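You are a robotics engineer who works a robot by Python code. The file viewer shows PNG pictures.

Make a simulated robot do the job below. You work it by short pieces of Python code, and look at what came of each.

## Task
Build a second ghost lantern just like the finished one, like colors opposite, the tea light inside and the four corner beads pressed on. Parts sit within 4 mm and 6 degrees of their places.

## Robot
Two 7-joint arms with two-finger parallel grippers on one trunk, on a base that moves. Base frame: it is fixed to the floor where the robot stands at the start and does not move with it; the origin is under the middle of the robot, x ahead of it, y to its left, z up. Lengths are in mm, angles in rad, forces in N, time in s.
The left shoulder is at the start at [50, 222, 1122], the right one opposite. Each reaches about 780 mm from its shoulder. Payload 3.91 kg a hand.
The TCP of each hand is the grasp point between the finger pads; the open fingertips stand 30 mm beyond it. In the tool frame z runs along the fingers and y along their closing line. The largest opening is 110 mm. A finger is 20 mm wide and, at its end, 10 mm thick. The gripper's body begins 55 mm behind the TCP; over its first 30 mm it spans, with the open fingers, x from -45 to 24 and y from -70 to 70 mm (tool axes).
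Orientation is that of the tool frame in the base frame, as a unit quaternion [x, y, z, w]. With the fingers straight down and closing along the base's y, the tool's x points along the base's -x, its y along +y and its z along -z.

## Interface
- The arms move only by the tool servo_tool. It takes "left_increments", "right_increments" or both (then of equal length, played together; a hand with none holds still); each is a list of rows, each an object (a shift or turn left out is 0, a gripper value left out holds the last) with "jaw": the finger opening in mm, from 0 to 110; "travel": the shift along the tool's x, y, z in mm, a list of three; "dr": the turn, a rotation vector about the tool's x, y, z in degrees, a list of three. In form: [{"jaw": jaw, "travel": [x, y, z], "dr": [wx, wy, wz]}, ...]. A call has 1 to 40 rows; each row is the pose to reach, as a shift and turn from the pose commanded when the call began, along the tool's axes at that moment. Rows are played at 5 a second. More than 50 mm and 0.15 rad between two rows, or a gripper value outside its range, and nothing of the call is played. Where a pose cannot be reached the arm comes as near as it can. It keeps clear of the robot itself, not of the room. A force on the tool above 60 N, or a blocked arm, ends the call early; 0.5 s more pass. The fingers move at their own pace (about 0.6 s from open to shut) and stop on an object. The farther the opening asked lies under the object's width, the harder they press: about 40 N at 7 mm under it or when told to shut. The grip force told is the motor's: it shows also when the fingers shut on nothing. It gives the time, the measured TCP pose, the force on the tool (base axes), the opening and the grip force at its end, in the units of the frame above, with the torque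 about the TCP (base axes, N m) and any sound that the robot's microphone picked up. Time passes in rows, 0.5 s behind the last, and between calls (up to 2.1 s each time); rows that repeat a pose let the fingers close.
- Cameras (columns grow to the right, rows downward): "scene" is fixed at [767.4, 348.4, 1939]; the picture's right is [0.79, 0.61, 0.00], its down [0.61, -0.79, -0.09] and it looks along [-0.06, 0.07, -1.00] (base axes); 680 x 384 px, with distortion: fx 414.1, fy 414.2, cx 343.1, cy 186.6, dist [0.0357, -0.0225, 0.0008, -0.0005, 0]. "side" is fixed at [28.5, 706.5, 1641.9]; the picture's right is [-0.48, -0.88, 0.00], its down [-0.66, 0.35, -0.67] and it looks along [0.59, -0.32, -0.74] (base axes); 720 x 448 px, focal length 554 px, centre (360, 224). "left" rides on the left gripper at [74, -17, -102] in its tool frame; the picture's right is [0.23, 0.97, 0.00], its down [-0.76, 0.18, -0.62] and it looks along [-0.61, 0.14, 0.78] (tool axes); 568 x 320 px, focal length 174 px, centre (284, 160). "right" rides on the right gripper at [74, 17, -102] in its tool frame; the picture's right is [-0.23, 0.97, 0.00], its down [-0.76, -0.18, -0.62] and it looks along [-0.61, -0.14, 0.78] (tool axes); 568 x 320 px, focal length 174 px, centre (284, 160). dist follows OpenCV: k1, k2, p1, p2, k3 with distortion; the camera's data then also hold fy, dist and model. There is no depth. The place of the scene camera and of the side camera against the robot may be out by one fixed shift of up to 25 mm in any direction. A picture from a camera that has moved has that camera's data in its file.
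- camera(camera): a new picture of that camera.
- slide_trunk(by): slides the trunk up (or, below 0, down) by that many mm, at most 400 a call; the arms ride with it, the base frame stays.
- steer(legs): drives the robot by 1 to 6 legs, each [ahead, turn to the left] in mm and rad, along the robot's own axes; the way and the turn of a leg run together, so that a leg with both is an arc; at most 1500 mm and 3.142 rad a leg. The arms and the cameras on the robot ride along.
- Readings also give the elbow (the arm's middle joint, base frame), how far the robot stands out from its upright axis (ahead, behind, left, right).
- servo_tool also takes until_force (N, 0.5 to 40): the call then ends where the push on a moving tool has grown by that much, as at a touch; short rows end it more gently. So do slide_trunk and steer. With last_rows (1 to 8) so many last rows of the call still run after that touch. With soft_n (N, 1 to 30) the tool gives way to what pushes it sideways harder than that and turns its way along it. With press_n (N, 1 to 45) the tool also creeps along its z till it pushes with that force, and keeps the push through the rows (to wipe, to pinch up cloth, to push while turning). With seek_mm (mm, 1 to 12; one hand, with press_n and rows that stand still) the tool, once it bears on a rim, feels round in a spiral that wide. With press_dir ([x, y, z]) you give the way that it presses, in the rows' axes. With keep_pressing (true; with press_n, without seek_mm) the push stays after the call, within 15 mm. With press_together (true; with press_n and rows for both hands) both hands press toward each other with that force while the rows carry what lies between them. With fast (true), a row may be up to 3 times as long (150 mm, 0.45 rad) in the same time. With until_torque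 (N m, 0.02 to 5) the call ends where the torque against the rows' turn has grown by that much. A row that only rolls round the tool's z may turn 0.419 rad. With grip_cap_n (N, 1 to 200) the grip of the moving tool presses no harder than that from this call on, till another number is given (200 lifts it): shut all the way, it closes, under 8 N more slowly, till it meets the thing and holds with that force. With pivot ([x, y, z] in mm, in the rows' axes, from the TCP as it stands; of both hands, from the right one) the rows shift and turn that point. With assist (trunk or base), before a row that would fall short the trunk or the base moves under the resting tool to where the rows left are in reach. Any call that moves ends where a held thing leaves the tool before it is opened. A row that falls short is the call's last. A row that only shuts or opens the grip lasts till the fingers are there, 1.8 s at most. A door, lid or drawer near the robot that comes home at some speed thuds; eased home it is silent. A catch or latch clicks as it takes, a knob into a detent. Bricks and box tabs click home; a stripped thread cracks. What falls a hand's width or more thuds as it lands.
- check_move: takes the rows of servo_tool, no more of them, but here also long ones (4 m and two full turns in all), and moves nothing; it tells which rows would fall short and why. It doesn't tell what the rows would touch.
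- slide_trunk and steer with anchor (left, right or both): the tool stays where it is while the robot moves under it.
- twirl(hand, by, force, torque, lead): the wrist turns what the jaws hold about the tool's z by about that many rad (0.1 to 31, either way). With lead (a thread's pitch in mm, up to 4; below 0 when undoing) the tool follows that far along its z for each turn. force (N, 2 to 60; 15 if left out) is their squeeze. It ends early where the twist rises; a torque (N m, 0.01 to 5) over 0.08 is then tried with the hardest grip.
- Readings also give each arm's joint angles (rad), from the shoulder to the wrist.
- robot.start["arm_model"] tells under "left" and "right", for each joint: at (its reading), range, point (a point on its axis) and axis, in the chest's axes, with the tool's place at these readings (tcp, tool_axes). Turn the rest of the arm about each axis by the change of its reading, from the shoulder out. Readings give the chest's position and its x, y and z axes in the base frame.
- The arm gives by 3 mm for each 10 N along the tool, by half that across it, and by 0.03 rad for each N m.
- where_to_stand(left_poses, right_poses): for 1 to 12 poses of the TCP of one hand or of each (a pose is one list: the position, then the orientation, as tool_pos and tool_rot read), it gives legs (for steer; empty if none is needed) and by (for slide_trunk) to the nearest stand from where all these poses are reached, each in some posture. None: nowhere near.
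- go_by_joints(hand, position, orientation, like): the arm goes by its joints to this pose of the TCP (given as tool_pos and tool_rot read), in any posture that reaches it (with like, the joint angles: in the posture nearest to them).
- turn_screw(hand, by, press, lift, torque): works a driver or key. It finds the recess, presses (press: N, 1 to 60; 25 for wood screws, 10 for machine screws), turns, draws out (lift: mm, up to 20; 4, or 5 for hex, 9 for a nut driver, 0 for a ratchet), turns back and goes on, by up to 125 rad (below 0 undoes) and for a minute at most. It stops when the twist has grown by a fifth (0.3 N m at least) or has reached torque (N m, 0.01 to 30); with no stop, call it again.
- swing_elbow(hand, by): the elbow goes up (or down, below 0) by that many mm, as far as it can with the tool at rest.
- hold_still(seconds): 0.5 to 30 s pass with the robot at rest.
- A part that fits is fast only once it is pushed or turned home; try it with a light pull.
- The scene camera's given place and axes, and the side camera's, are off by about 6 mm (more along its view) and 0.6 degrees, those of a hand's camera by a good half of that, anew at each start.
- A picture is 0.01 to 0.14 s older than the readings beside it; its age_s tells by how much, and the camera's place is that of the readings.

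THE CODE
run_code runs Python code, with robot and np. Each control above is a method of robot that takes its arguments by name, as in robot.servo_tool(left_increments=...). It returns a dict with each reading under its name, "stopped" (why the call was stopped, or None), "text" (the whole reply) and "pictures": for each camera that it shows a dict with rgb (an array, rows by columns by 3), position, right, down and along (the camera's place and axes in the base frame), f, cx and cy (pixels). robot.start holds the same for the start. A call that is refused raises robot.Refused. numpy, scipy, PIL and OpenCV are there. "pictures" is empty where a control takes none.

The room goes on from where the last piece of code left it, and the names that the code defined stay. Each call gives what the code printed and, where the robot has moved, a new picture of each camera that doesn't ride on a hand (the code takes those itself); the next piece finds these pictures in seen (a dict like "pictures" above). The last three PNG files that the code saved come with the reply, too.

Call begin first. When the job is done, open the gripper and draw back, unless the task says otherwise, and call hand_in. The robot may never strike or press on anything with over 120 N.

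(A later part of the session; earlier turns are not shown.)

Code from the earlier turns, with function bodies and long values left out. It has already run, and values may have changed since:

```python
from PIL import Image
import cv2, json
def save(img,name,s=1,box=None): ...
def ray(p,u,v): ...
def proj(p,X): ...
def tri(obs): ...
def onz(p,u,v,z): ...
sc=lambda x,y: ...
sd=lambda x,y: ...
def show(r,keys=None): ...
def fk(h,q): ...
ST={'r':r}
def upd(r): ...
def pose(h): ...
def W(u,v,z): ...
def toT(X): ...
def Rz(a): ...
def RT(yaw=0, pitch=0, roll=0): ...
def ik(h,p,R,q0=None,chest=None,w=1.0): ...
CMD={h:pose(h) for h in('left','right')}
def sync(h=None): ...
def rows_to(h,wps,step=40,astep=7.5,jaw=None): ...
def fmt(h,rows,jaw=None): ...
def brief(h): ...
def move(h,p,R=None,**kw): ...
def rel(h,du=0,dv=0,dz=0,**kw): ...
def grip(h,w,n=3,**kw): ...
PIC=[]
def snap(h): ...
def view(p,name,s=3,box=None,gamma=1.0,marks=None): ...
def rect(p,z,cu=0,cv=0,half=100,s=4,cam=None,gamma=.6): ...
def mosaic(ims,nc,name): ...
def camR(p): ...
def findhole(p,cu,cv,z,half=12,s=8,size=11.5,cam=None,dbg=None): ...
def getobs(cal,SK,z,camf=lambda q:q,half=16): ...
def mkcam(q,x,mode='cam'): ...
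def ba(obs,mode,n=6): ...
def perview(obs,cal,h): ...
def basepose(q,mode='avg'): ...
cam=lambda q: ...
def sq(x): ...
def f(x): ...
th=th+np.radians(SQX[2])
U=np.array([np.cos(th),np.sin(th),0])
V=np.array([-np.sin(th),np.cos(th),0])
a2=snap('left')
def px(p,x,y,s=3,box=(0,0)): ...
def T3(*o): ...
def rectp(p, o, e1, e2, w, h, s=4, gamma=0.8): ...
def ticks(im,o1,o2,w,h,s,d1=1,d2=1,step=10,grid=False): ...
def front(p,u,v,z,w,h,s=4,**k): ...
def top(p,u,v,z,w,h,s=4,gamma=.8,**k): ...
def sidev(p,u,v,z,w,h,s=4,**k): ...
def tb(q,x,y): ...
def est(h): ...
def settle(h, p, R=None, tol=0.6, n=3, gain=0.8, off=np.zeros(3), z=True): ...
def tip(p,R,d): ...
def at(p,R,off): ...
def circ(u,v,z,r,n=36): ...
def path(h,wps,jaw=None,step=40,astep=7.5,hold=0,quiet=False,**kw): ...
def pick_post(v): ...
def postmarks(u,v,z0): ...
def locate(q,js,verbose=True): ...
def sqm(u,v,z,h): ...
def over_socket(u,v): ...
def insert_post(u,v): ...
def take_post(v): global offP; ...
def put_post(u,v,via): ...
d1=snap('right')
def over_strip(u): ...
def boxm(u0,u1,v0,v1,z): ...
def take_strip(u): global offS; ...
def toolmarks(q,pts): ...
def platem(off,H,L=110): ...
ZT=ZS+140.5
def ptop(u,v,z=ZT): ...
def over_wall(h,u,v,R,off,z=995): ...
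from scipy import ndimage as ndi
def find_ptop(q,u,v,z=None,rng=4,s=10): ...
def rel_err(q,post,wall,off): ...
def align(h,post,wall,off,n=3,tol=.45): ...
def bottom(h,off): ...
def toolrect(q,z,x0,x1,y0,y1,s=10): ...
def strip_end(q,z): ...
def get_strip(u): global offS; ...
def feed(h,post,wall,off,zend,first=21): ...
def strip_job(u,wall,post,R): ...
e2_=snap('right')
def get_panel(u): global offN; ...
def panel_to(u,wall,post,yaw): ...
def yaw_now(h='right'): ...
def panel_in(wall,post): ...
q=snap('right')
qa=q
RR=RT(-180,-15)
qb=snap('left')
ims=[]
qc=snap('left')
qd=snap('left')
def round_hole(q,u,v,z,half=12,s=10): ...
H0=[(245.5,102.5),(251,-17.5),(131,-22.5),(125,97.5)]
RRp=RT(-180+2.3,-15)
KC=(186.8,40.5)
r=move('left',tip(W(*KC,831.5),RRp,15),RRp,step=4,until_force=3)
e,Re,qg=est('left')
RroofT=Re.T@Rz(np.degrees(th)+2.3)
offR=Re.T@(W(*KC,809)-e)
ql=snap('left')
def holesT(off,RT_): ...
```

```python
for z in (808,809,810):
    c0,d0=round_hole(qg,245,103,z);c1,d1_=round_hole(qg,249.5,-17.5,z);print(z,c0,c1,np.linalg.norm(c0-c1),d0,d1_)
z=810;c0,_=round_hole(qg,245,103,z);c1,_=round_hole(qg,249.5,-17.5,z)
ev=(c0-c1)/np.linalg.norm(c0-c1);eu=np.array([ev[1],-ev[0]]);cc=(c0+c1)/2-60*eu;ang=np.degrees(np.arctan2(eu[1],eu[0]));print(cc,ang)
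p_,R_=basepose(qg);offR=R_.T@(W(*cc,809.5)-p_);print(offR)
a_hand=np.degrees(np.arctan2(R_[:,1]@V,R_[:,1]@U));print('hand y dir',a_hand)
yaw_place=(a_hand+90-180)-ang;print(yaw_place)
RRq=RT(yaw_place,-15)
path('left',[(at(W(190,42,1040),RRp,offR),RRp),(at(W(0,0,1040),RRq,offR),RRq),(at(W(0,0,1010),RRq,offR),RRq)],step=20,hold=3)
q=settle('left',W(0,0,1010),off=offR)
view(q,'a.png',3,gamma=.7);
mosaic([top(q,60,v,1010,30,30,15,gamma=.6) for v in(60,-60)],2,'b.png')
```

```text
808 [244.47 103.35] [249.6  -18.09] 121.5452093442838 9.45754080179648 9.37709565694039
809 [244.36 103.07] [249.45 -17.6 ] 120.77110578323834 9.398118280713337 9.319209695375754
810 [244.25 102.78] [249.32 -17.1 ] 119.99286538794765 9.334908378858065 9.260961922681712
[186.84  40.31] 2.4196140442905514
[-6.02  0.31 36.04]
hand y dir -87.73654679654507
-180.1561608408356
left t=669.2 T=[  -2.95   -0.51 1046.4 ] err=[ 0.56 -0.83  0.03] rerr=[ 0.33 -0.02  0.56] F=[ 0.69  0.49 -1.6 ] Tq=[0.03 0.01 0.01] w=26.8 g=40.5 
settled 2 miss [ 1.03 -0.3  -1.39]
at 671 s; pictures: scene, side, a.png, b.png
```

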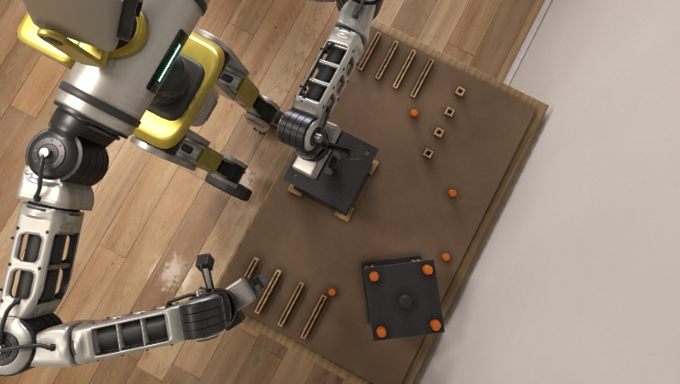

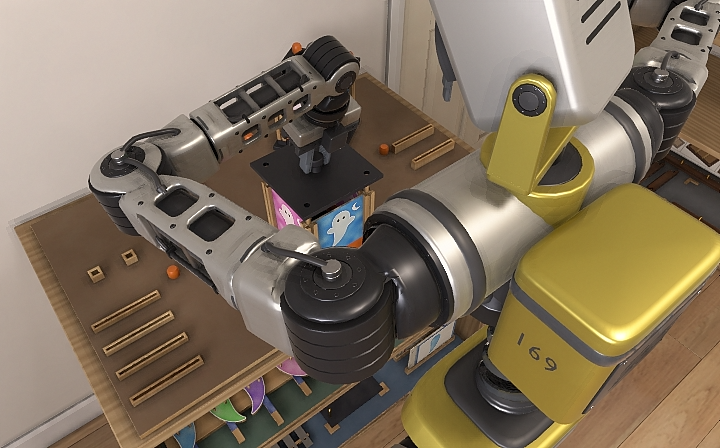

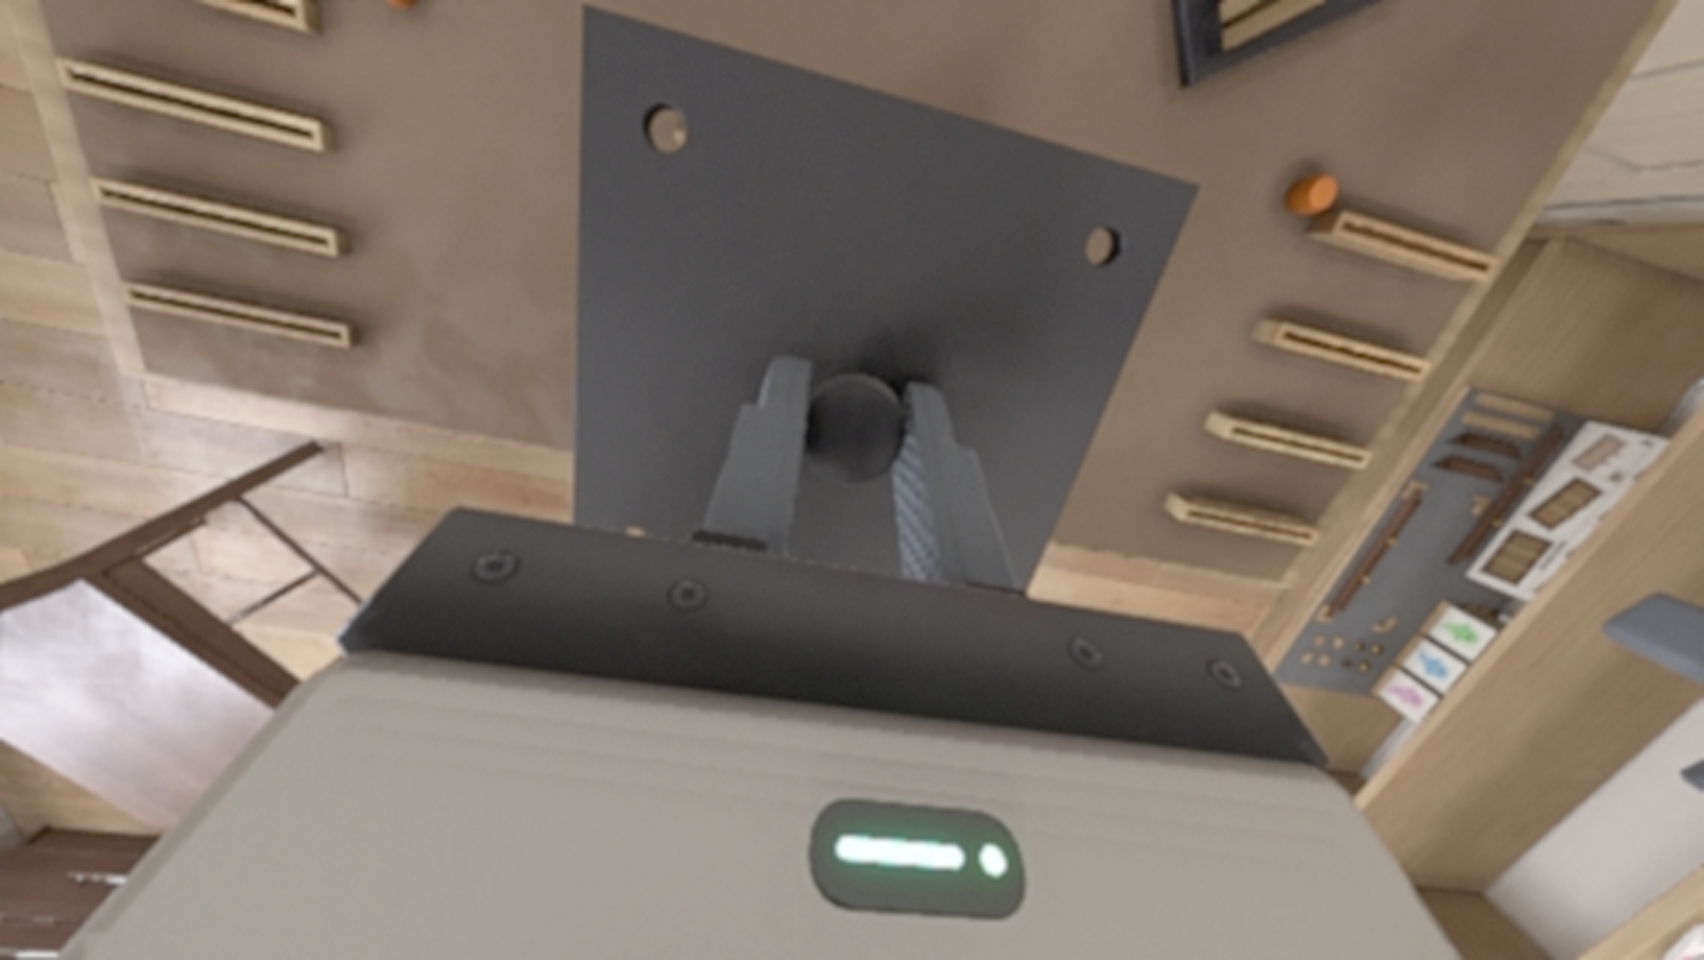

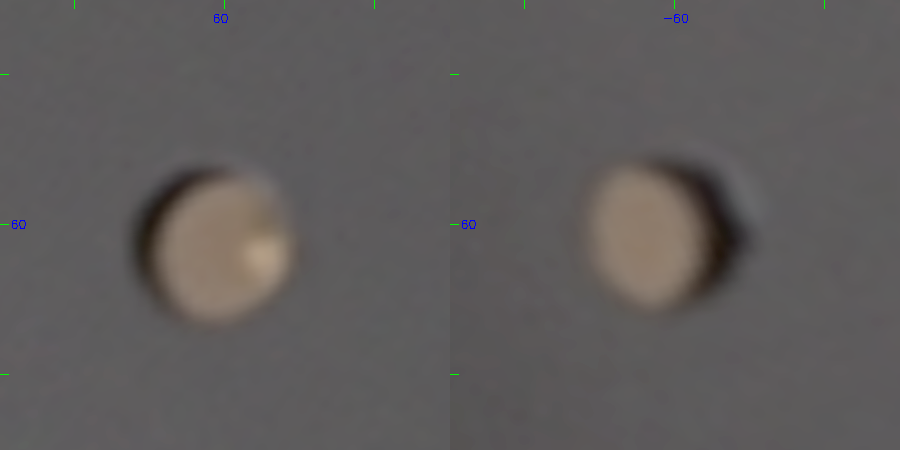

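```python
RRq=RT(yaw_place-.35,-15)
move('left',CMD['left'][0]+[0,0,-13.5]+.6*U,RRq,step=3,until_force=3)
q=settle('left',W(0,0,997),off=offR,tol=.5);brief('left')
p_,R_=basepose(q);zc=toT(p_+R_@offR);print(zc)
ims=[]
for v in(60,-60):
    im=top(q,60,v,zc[2],30,30,15,gamma=.6)
    o=toT(cam(q)['position']);t=(zc[2]-o[2])/(985.5-o[2])
    for a in np.linspace(0,6.28,20):
        X=o+t*(np.array([60+3*np.cos(a),v+3*np.sin(a),985.5])-o);cv2.circle(im,(int((15-(X[1]-v))*15),int((15-(X[0]-60))*15)),1,(0,255,0),-1)
    ims.append(im)
mosaic(ims,2,'b.png')
```

```text
left t=672.1 T=[  -2.74    0.17 1033.6 ] err=[ 1.69 -0.95  0.58] rerr=[ 0.17 -0.12  0.31] F=[-0.31  0.56 -1.6 ] Tq=[-0.01  0.01  0.04] w=26.8 g=39.7 
settled 2 miss [ 0.44 -0.14  0.43]
left t=673.1 T=[  -3.03    0.21 1032.4 ] err=[ 2.34 -0.68 -0.57] rerr=[ 0.29 -0.13  0.32] F=[-0.56  0.29 -1.7 ] Tq=[0.   0.02 0.02] w=26.8 g=40.2 
[ -0.73   0.23 996.58]
at 673 s; pictures: scene, side, b.png
```

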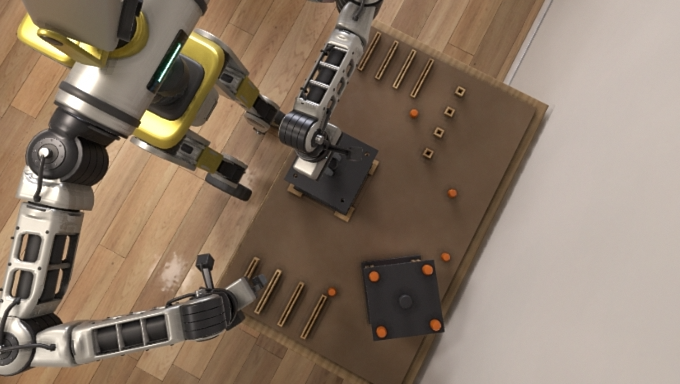

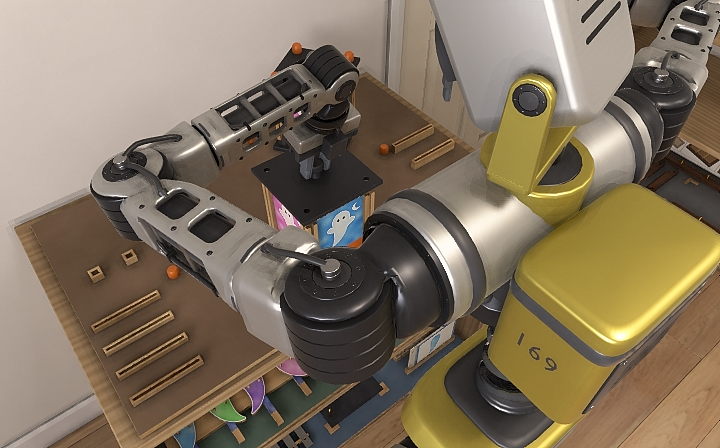

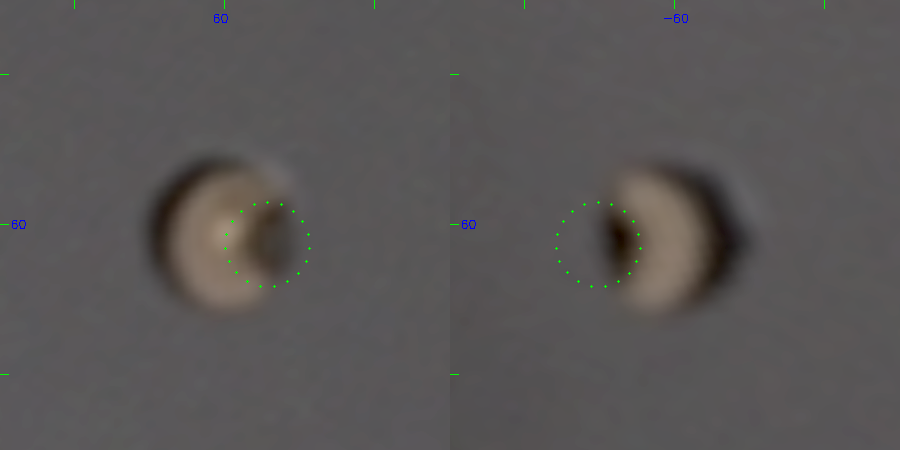

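```python
rel('left',du=.7,dv=-.5,hold=1)
r=rel('left',dz=-26,step=1.2,until_force=5)
b,q=bottom('left',offR)
view(q,'a.png',3,gamma=.7);
```

```text
left t=673.6 T=[  -2.95    0.1  1032.6 ] err=[ 1.72 -0.29 -0.37] rerr=[ 0.29 -0.13  0.32] F=[ 0.21  0.07 -1.6 ] Tq=[0.02 0.05 0.  ] w=26.8 g=40.3 
left t=678.5 T=[  -3.25    0.76 1011.8 ] err=[1.42 0.37 0.  ] rerr=[ 0.06 -0.11  0.29] F=[-0.7 -1.2  0.6] Tq=[-0.01 -0.03  0.  ] w=26.8 g=39.8 stopped in row 22 (left hand): the force on the tool changed by as much as was asked; the commanded pose now lies on the row's line, as far along as the tool got
bottom [  0.09  -0.18 975.41]
at 678 s; pictures: scene, side, a.png
```

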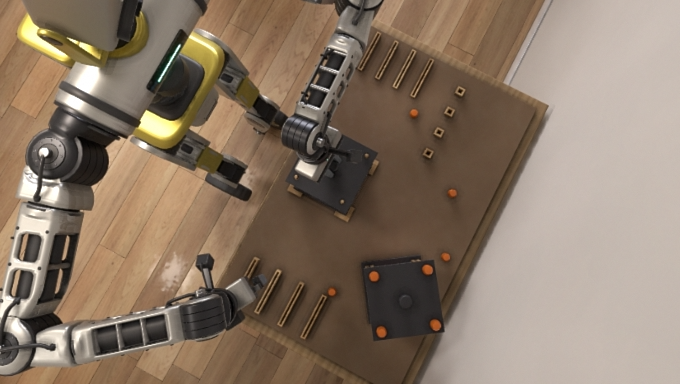

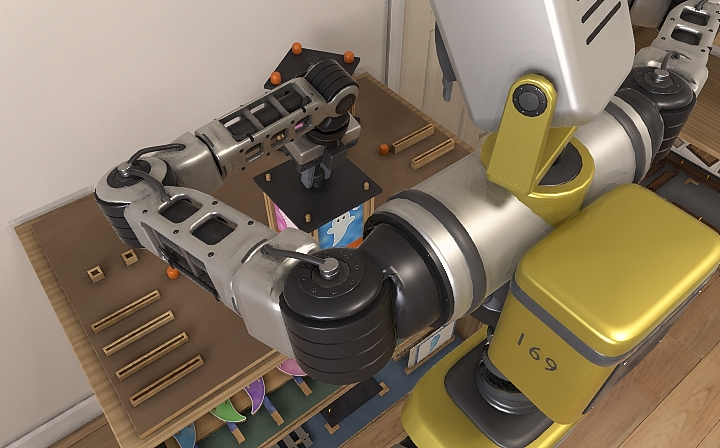

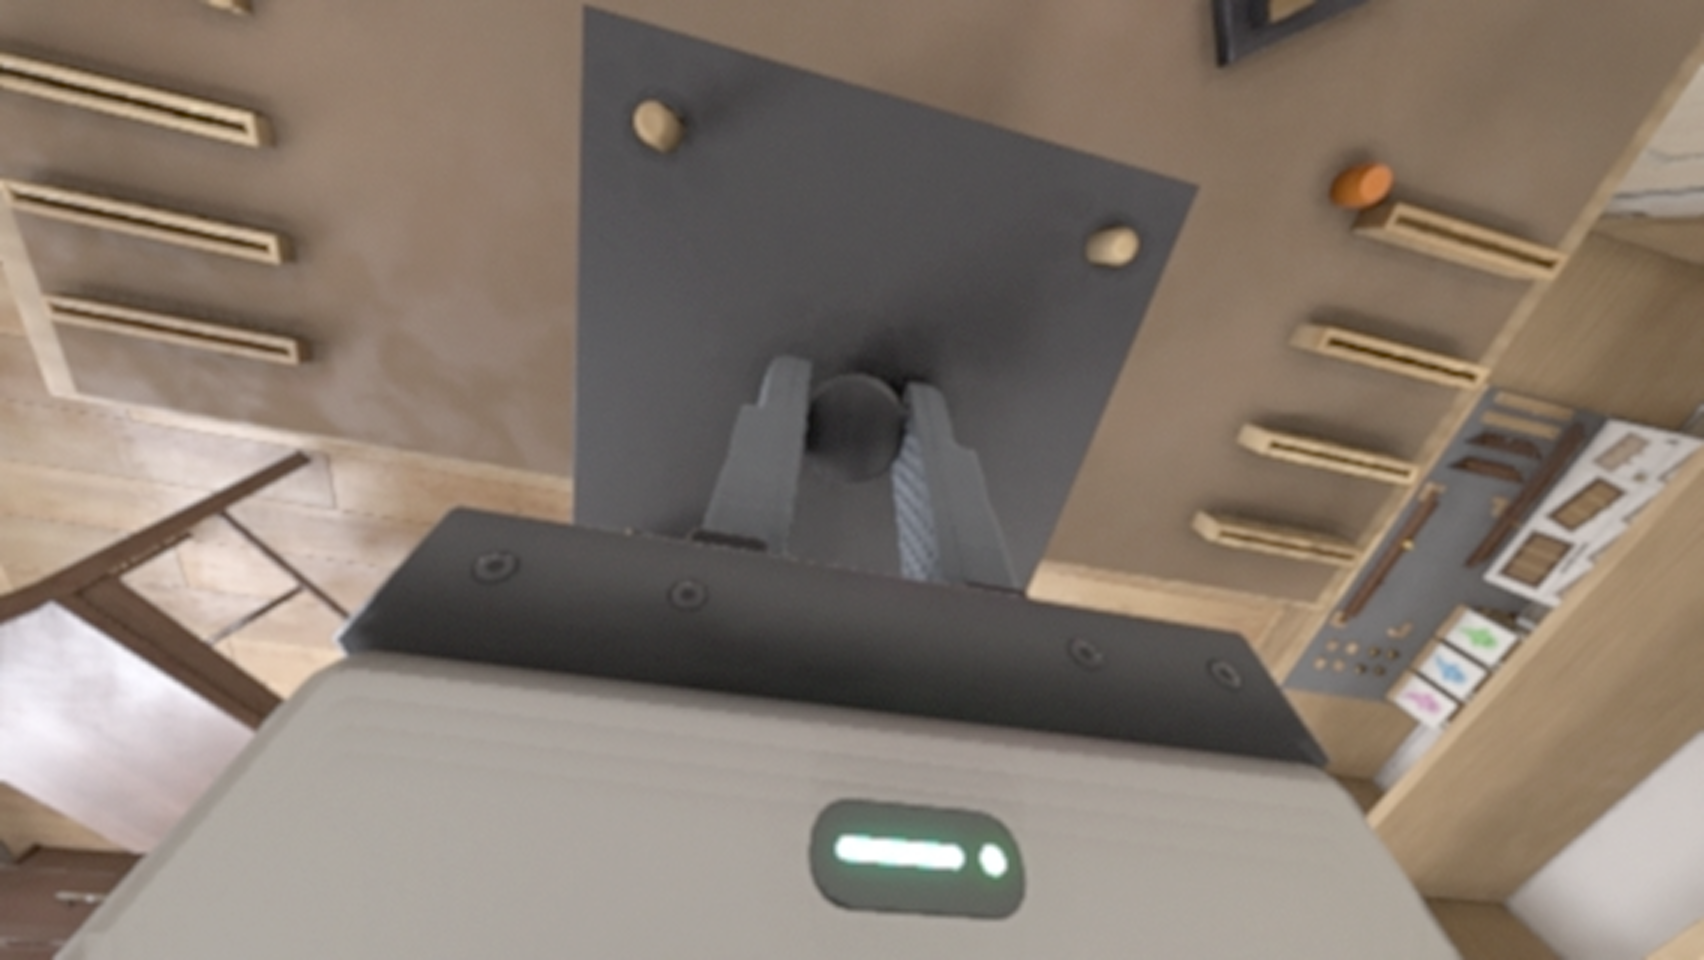

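```python
rel('left',dz=-3,hold=2);rel('left',dz=2.5,hold=1,quiet=True)
grip('left',56,n=4)
rel('left',dz=60,step=15,hold=2)
path('left',[(W(20,60,1080),RT(-90)),(W(-20,20,1050),RT(0))],jaw=110,hold=3)
qr=snap('left')
mosaic([top(qr,u,v,985.5,30,30,12,gamma=.7) for u,v in((60,60),(60,-60),(-60,-60),(-60,60))],4,'a.png')
path('left',[(W(40,200,1060),RT(0)),(W(115.6,255,1000),RT(0)),(W(115.6,255,875),RT(0))],jaw=50,hold=3)
q1=snap('left');view(q1,'b.png',3)
```

```text
left t=679.1 T=[  -3.35    0.77 1011.8 ] err=[1.32 0.38 3.  ] rerr=[ 0.15 -0.23  0.42] F=[0.76 0.28 6.5 ] Tq=[-0.02  0.04 -0.04] w=26.8 g=40.2 
left t=680.8 T=[  -3.3     1.07 1011.4 ] err=[1.37 0.68 0.1 ] rerr=[ 0.15 -0.23  0.42] F=[ 0.1  -0.02  0.3 ] Tq=[ 0.02 -0.    0.03] w=56.0 g=0.1 
left t=682.1 T=[  -1.9     0.33 1070.4 ] err=[ 2.77 -0.06 -0.9 ] rerr=[ 0.16 -0.12  0.42] F=[0.57 1.02 0.  ] Tq=[-0.01  0.    0.01] w=56.0 g=0.1 
left t=687.8 T=[ -17.09   18.85 1050.4 ] err=[ 2.91 -1.15  0.4 ] rerr=[ 0.11 -0.01  0.04] F=[ 0.85  0.26 -0.6 ] Tq=[0.   0.07 0.01] w=109.6 g=0.1 
left t=690.9 T=[116.27 255.4  875.6 ] err=[0.67 0.4  0.6 ] rerr=[ 0.11 -0.01  0.04] F=[-0.82 -0.07  1.2 ] Tq=[ 0.03 -0.    0.02] w=50.6 g=0.0
at 691 s; pictures: scene, side, a.png, b.png
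```

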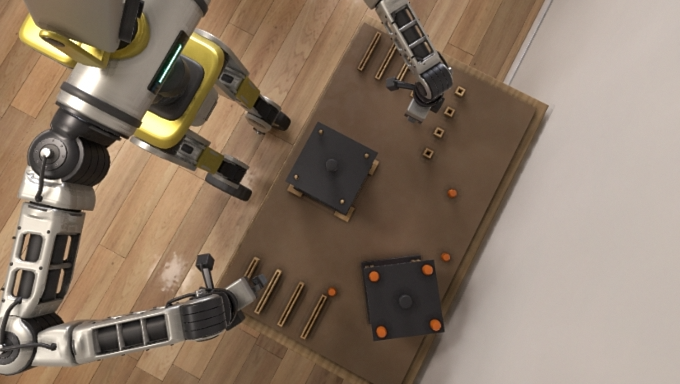

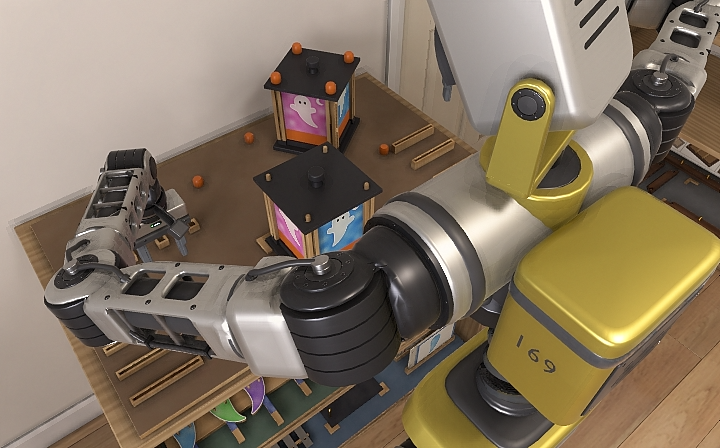

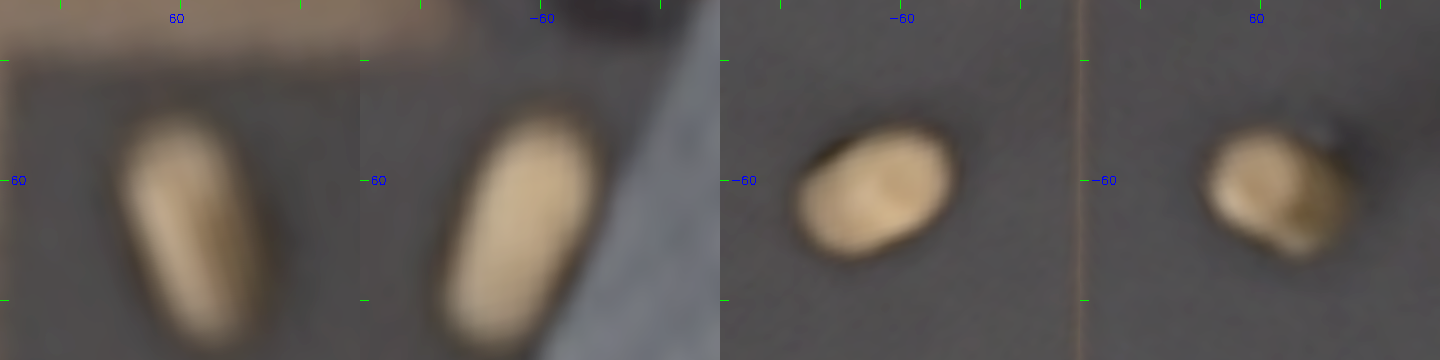

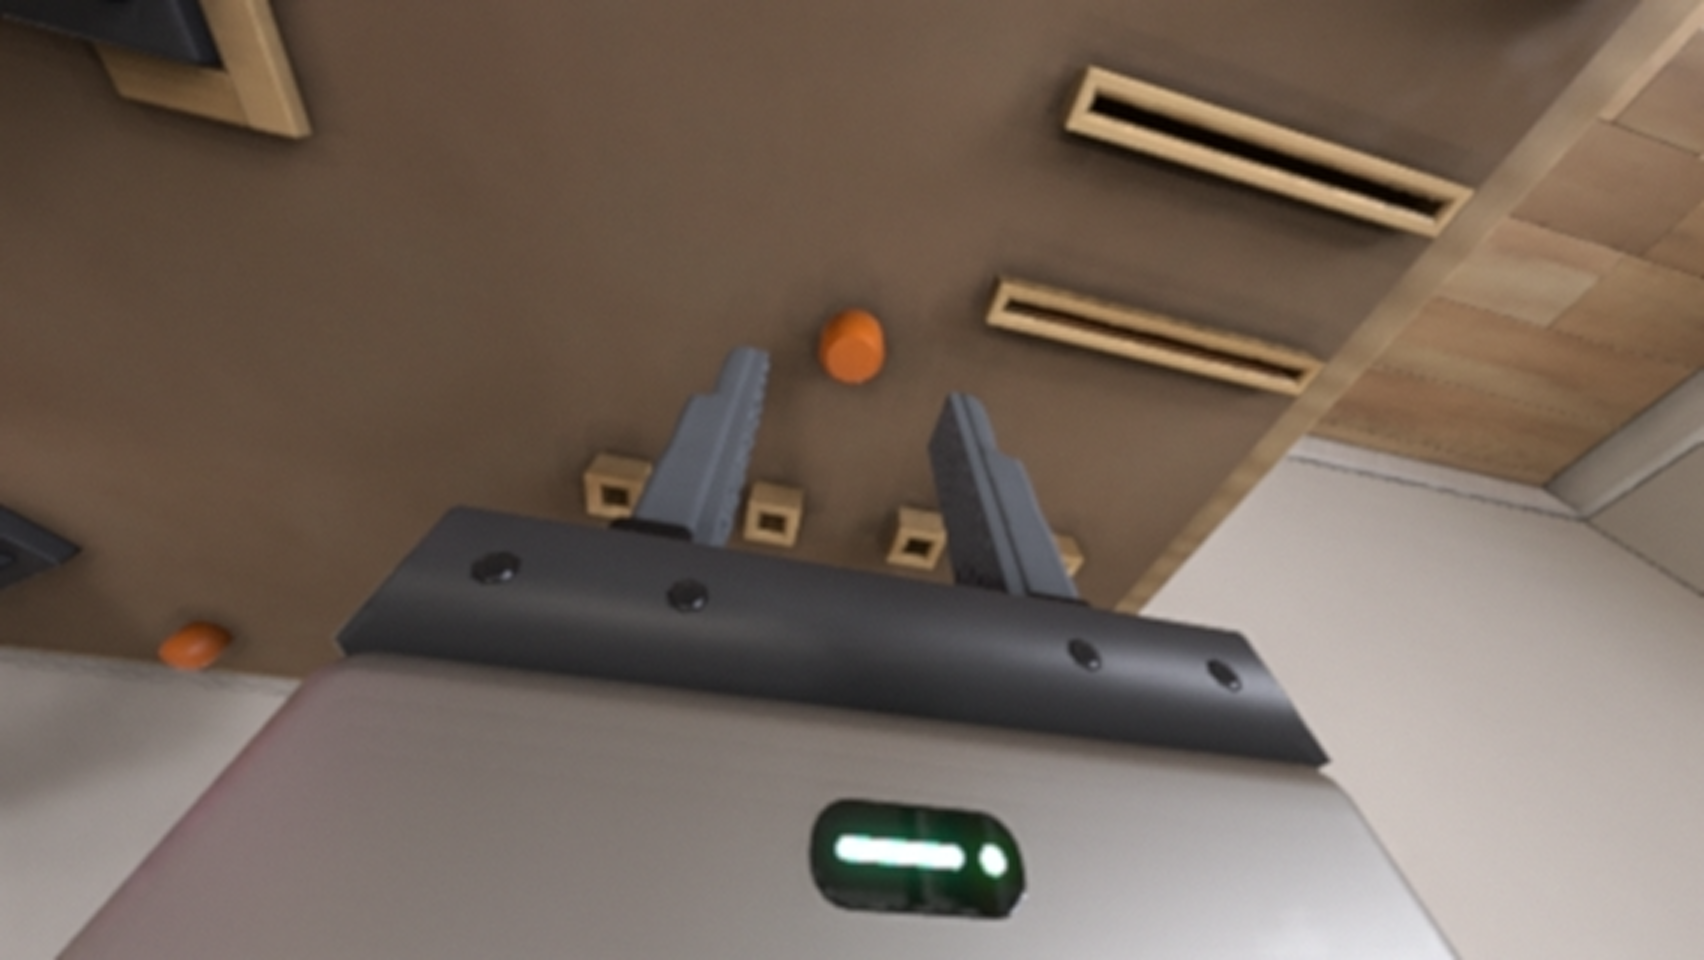

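```python
def blob(q,g,half=20,s=6):
    c=cam(q);o=toT(c['position']);g=np.array(g,float);d=g-o;dist=np.linalg.norm(d);d/=dist
    pxy=proj(c,W(*g))[0]
    if (W(*g)-c['position'])@c['along']<0 or not(12<pxy[0]<556 and 12<pxy[1]<308): return None
    e1=np.cross(d,[0,0,1.]);e1/=np.linalg.norm(e1);e2=np.cross(e1,d)
    im=rectp(q,g,e1,e2,2*half,2*half,s,gamma=1);a=im.astype(float);sat=(a[...,0]-a[...,2])/(a[...,0]+5)
    m=sat>.6;lab,n=ndi.label(m)
    if n==0:return None
    k=np.argmax(ndi.sum(m,lab,range(1,n+1)))+1;m=ndi.binary_fill_holes(lab==k);A=m.sum()/s/s
    if m[0].any() or m[-1].any() or m[:,0].any() or m[:,-1].any():return None
    y,x=ndi.center_of_mass(m);X=g+((x+.5)/s-half)*e1+(half-(y+.5)/s)*e2
    return X,A,dist,(c,*proj(c,W(*X))[0]),im,m.any(0).sum()/s
def find_bead(g,pics,dmax=330):
    obs=[]
    for q in pics:
        b=blob(q,g)
        if b and 370<b[1]<560 and b[2]<dmax: obs.append(b)
    X,e=tri([b[3] for b in obs]);keep=[b for b,x in zip(obs,e) if x<1.5];X,e=tri([b[3] for b in keep])
    print(toT(X),len(obs),len(keep),np.round(np.mean(e),2),'width',np.round(np.median([b[5] for b in keep]),1));return toT(X),keep
BE={}
for k,g in {1:(115.6,255,811),2:(305,108,811),3:(367,-53,811),4:(143,-273,811)}.items():
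    BE[k],keep=find_bead(g,PIC,330 if k<3 else 420)
    if k==1: mosaic([cv2.resize(b[4],None,fx=1,fy=1) for b in keep[:14]],7,'a.png')
```

```text
[115.76 255.39 811.08] 18 17 0.38 width 22.8
[306.35 107.95 811.35] 6 6 0.43 width 22.0
[365.53 -53.05 811.27] 10 10 0.6 width 21.8
[ 142.49 -273.53  811.28] 44 32 0.77 width 23.0
at 691 s; pictures: a.png
```

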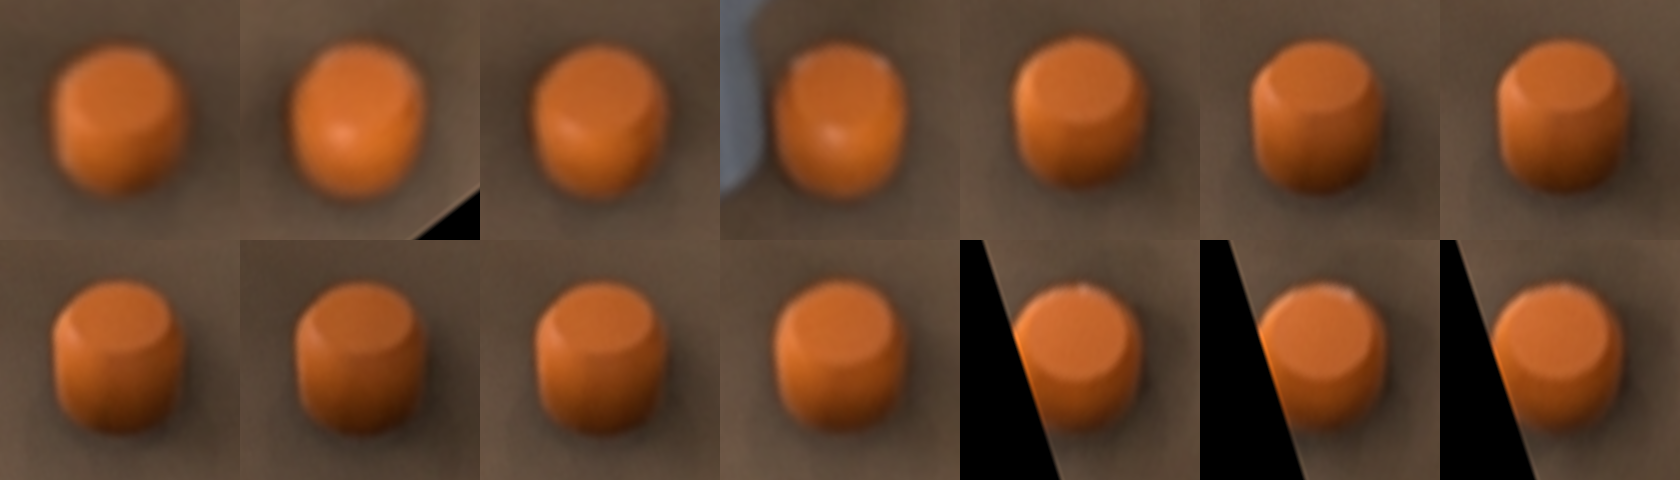

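```python
def take_bead(h,B,R,d=24):
    global offB
    r=move(h,tip(W(*B),R,d),R,step=4,until_force=3);assert not r['stopped']
    q=settle(h,W(*B),off=np.array([0,0,float(d)]))
    b=blob(q,B)
    grip(h,0,n=6,grip_cap_n=45);assert 17<ST['r'][h+'_width']<24
    e,Re,qg=est(h);offB=Re.T@(W(*B)-e);print('pose says',offB)
    if b is not None:
        p_,R_=basepose(q);X=toT(onz(b[3][0],b[3][1],b[3][2],B[2]));print('picture says',R_.T@(W(*X)-p_),b[1])
    offB[1]=0
    rel(h,dz=40,step=10,hold=1)
    return q,qg,snap(h)
def beadm(off,R):
    up=R.T@np.array([0,0,1.]);a=R.T@U;b=R.T@V
    return [off+z*up+r*(np.cos(t)*a+np.sin(t)*b) for z,r in((10,8.5),(-10,8.5),(0,10.8)) for t in np.linspace(0,6.28,16,endpoint=False)]
qs=take_bead('left',BE[1],RT(0))
mosaic([view(x,None,9,(255,105,315,165),marks=toolmarks(x,beadm(offB,RT(0)))) for x in qs],3,'a.png')
```

```text
left t=693.4 T=[117.89 255.34 836.6 ] err=[ 2.12 -0.05  1.52] rerr=[ 0.11 -0.01  0.04] F=[-0.56 -0.31 -0.5 ] Tq=[-0.03  0.01  0.05] w=50.6 g=0.2 
settled 2 miss [-0.04  0.73  0.71]
left t=696.5 T=[116.69 255.44 834.8 ] err=[ 1.55 -0.29  0.85] rerr=[ 0.11 -0.01  0.04] F=[-0.57 -0.41 -0.3 ] Tq=[-0.02  0.01 -0.03] w=20.0 g=40.2 
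pose says [-0.16  0.5  23.24]
picture says [ 0.24  0.63 23.21] 450.77777777777777
left t=697.8 T=[116.36 255.9  875.3 ] err=[1.22 0.17 1.35] rerr=[ 0.11 -0.01  0.04] F=[-0.76  0.33 -0.6 ] Tq=[ 0.02 -0.02  0.02] w=20.0 g=39.6
at 698 s; pictures: scene, side, a.png
```

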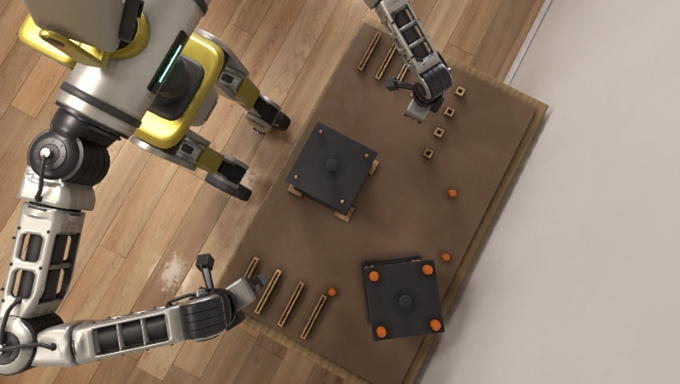

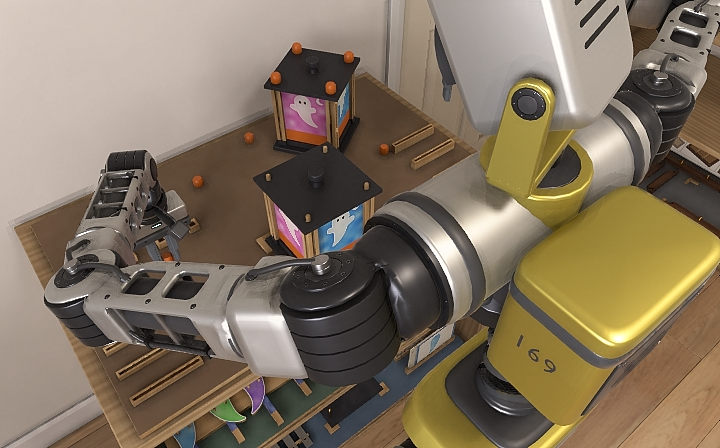

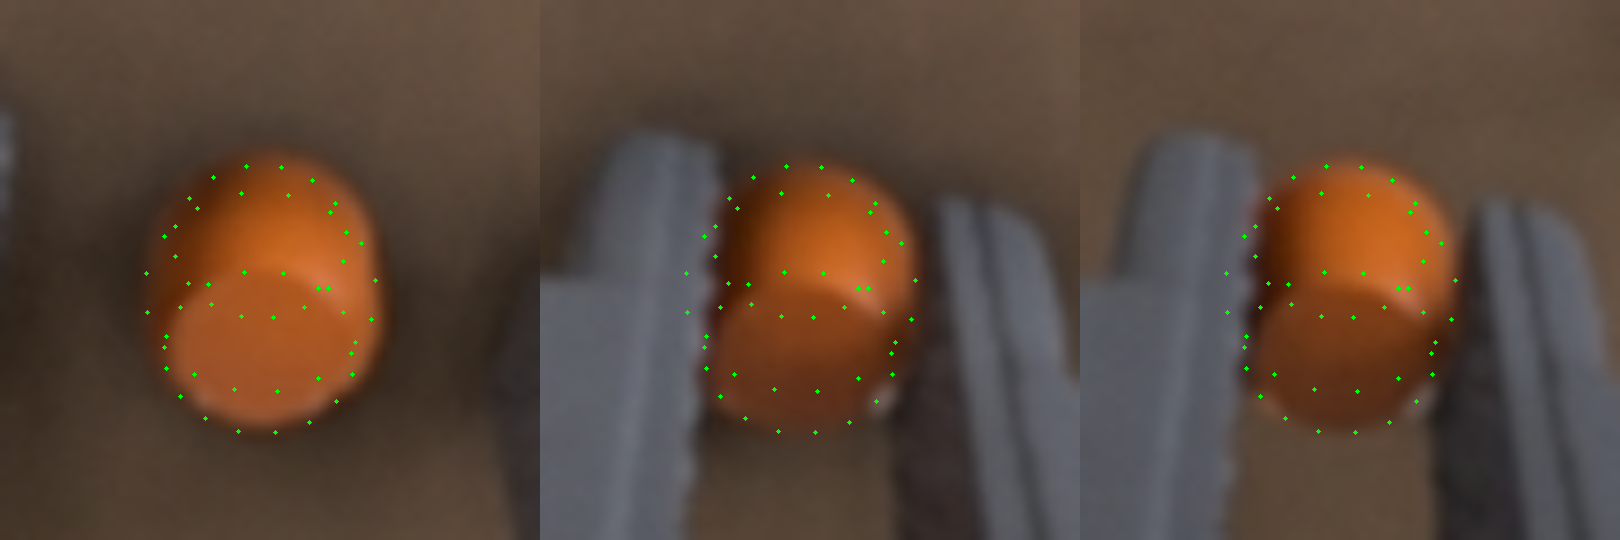

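```python
ZR=975.4
def find_peg(q,u,v,half=16,s=10):
    z=980.;im=rectp(q,(u,v,z),(0,-1,0),(1,0,0),2*half,2*half,s,gamma=1);a=im.astype(float)
    o=toT(cam(q)['position']);pts=[]
    for zz,r in((ZR,4.3),(982,4.3),(985.5,3)):
        for t in np.linspace(0,6.28,24):
            X=np.array([u+r*np.cos(t),v+r*np.sin(t),zz]);X=o+(X-o)*(z-o[2])/(zz-o[2]);pts.append([(half-(X[1]-v))*s,(half-(X[0]-u))*s])
    hull=cv2.convexHull(np.array(pts,np.float32));T=np.zeros(a.shape[:2],np.uint8);cv2.fillConvexPoly(T,np.round(hull).astype(np.int32),1)
    sat=(a[...,0]-a[...,2])/(a[...,0]+5);w=np.clip((a[...,0]-a[...,2])/25,0,1)*(sat<.62)
    ring=cv2.dilate(T,np.ones((31,31),np.uint8))-T;K=T/T.sum()-ring/ring.sum()
    best=(-9,0,0)
    for dy in range(-35,36,1):
        for dx in range(-35,36,1):
            if (dx%2 or dy%2):continue
            sc_=(np.roll(K,(dy,dx),(0,1))*w).sum()
            if sc_>best[0]:best=(sc_,dx,dy)
    _,dx,dy=best;im=(255*(im/255.)**.7).astype(np.uint8);cv2.polylines(im,[np.round(hull+[dx,dy]).astype(np.int32)],True,(0,255,0),1)
    return np.array([u-dy/s,v-dx/s]),best[0],im
def hover_bead(h,u,v,R,z=1022):
    path(h,[(at(W(u,v,1045),R,offB),R),(at(W(u,v,z),R,offB),R)],step=30,hold=3)
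    q=settle(h,W(u,v,z),off=offB)
    pg,sc_,im=find_peg(q,u,v);print('peg',pg,round(sc_,2));return q,pg,im
offB=np.array([0,0,23.3])
path('left',[(W(115,255,1070),RT(0)),(W(-30,120,1070),RT(0))],quiet=True)
q,pg,im=hover_bead('left',-60,60,RT(0))
Image.fromarray(im).save('a.png');view(q,'b.png',6,(210,50,360,190),gamma=.7);
```

```text
left t=701.7 T=[ -56.3   61.3 1045.4] err=[3.7 1.3 0.1] rerr=[0.   0.   0.15] F=[0.  0.  0.3] Tq=[-0.01  0.01  0.02] w=20.0 g=40.4 
settled 2 miss [-0.13 -0.04  0.89]
peg [-60.8  60.2] 0.38
at 703 s; pictures: scene, side, a.png, b.png
```

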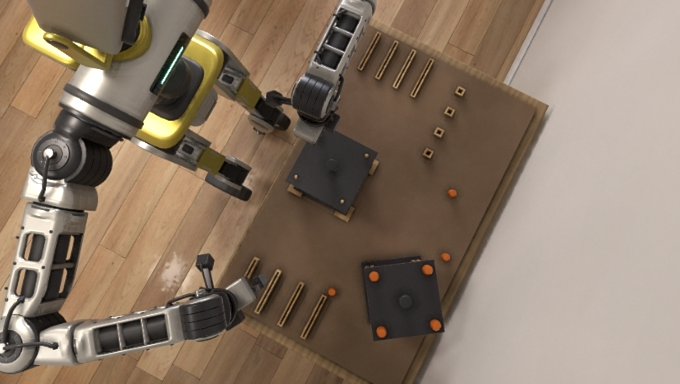

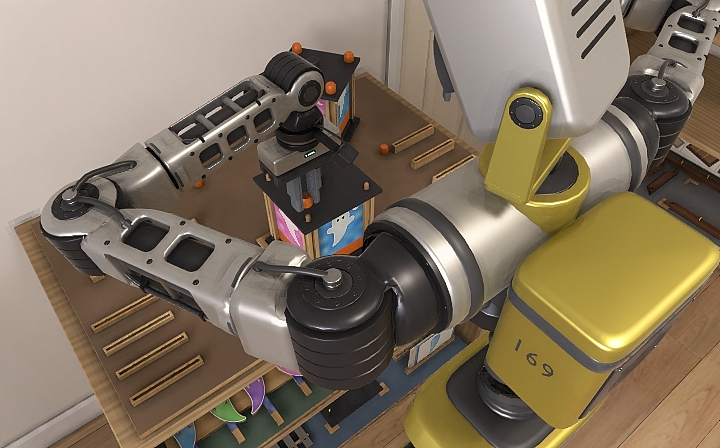

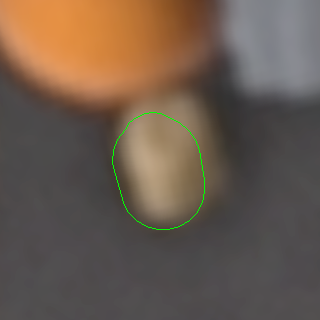

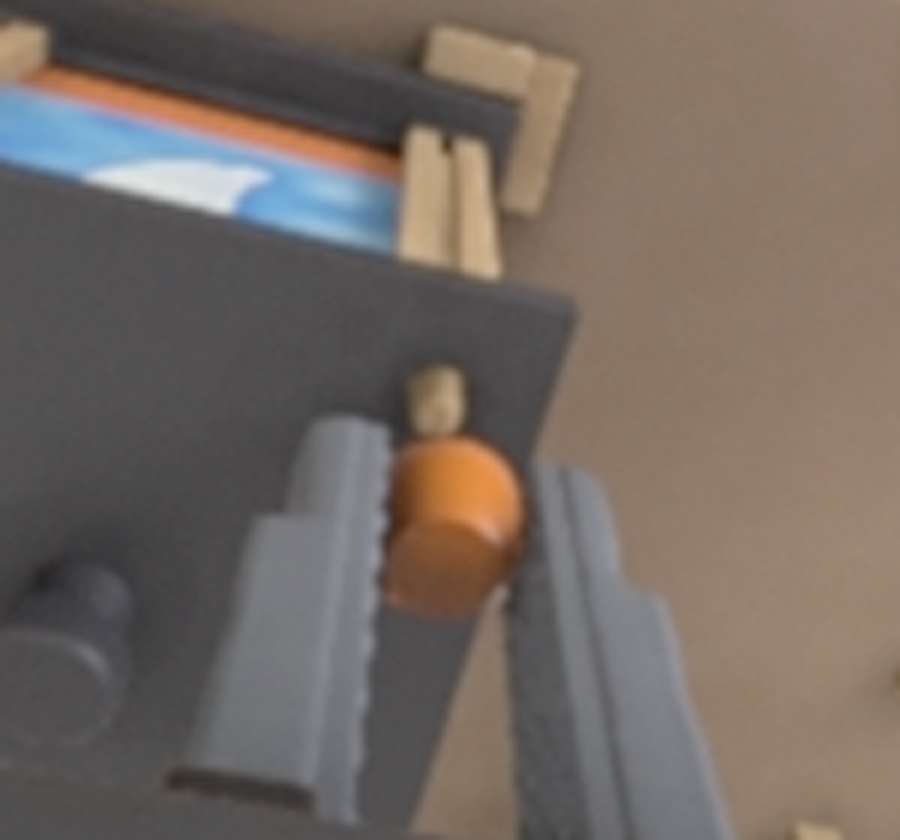

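```python
rel('left',dz=-21,step=5,hold=2,quiet=True)
q=settle('left',W(-59.9,59.6,1000.5),off=offB,tol=.5)
r=rel('left',dz=-20,step=1,until_force=5)
b,q=bottom('left',offB)
view(q,'a.png',8,(230,80,340,180),gamma=.7,marks=toolmarks(q,beadm(offB,RT(0))));
```

```text
settled 2 miss [1.32 0.04 1.  ]
left t=710.5 T=[ -59.08   58.61 1007.6 ] err=[ 3.  -1.7  0. ] rerr=[0.   0.   0.15] F=[ 0.35 -0.36  0.  ] Tq=[-0.03 -0.06  0.02] w=20.0 g=40.1 stopped in row 19 (left hand): the force on the tool changed by as much as was asked; the commanded pose now lies on the row's line, as far along as the tool got heard: snap
bottom [-59.52  58.59 984.76]
at 710 s; pictures: scene, side, a.png
```

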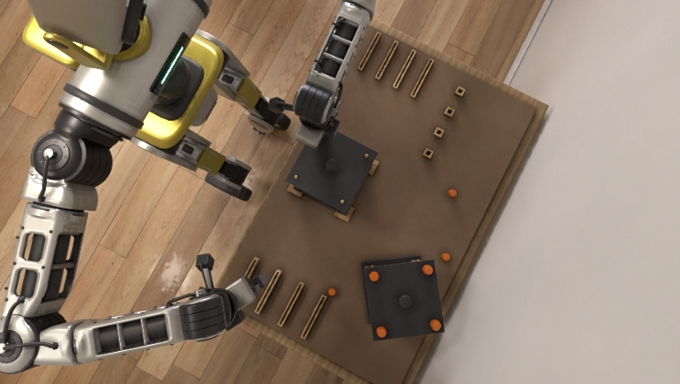

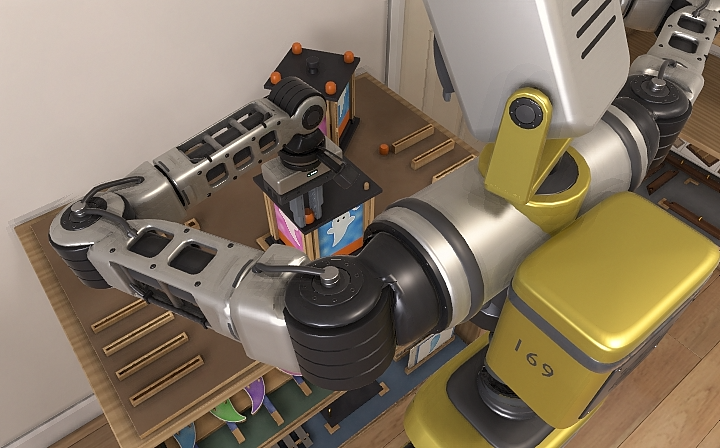

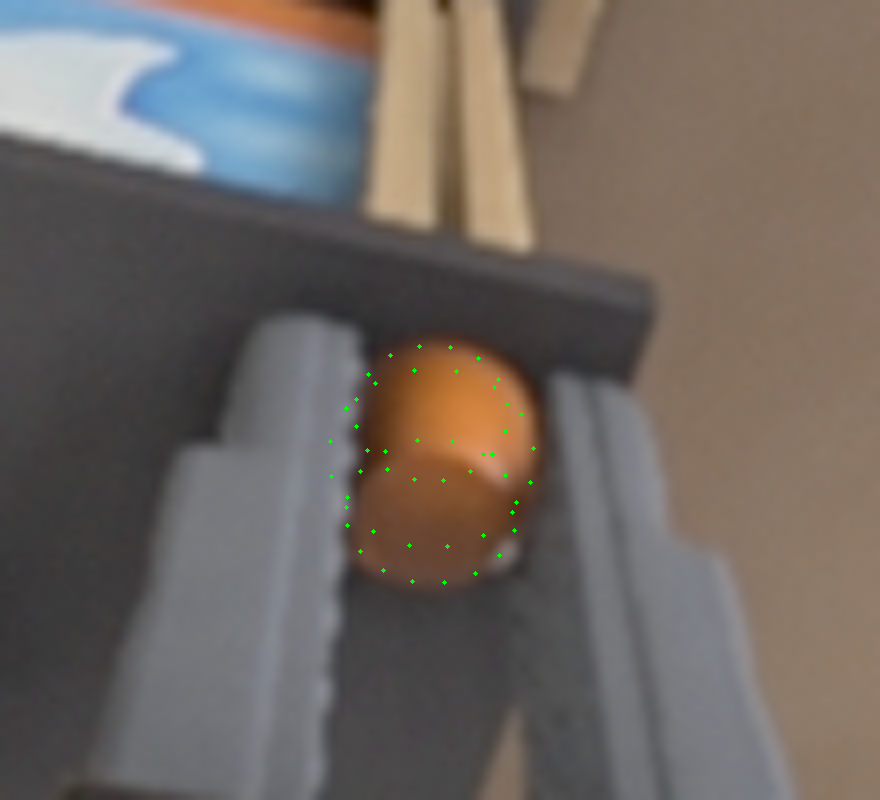

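```python
def finish_bead(h):
    rel(h,dz=-5,step=2,hold=2);rel(h,dz=4.5,step=2.5,hold=1,quiet=True)
    grip(h,40,n=4);rel(h,dz=55,step=12,hold=2,quiet=True)
    return snap(h)
q=finish_bead('left');print(blob(q,(-60,60,985))[:2])
view(q,'a.png',6,(210,30,360,170),gamma=.7)
path('left',[(W(-40,200,1080),RT(0)),(W(-20,330,1080),RT(0))],quiet=True)
R4=RT(0)
path('right',[(W(60,-290,1040),R4),(W(142.5,-273.5,1000),R4)],jaw=40,hold=2)
q=snap('right');view(q,'b.png',3)
mosaic([top(e2_,135,-290,820,80,80,8),top(d1,135,-290,820,80,80,8)],2,'c.png')
```

```text
left t=711.6 T=[ -59.41   58.46 1007.5 ] err=[ 2.67 -1.85  4.9 ] rerr=[-0.14 -0.33  0.15] F=[-0.03  0.41  8.3 ] Tq=[ 0.06 -0.01 -0.03] w=20.0 g=40.3 
left t=713.5 T=[ -59.23   58.33 1007.6 ] err=[ 2.86 -1.98  0.5 ] rerr=[-0.02 -0.23  0.15] F=[-0.67 -0.4  -0.1 ] Tq=[ 0.01 -0.04  0.  ] w=39.6 g=0.1 
(array([-60.33,  60.46, 984.9 ]), np.float64(476.25))
right t=719.1 T=[ 141.55 -271.73  997.6 ] err=[-0.95  1.77 -2.4 ] rerr=[-0.22  0.13  0.15] F=[ 0.36 -0.26  0.5 ] Tq=[-0.01 -0.01  0.01] w=40.5 g=0.0
at 719 s; pictures: scene, side, a.png, b.png, c.png
```

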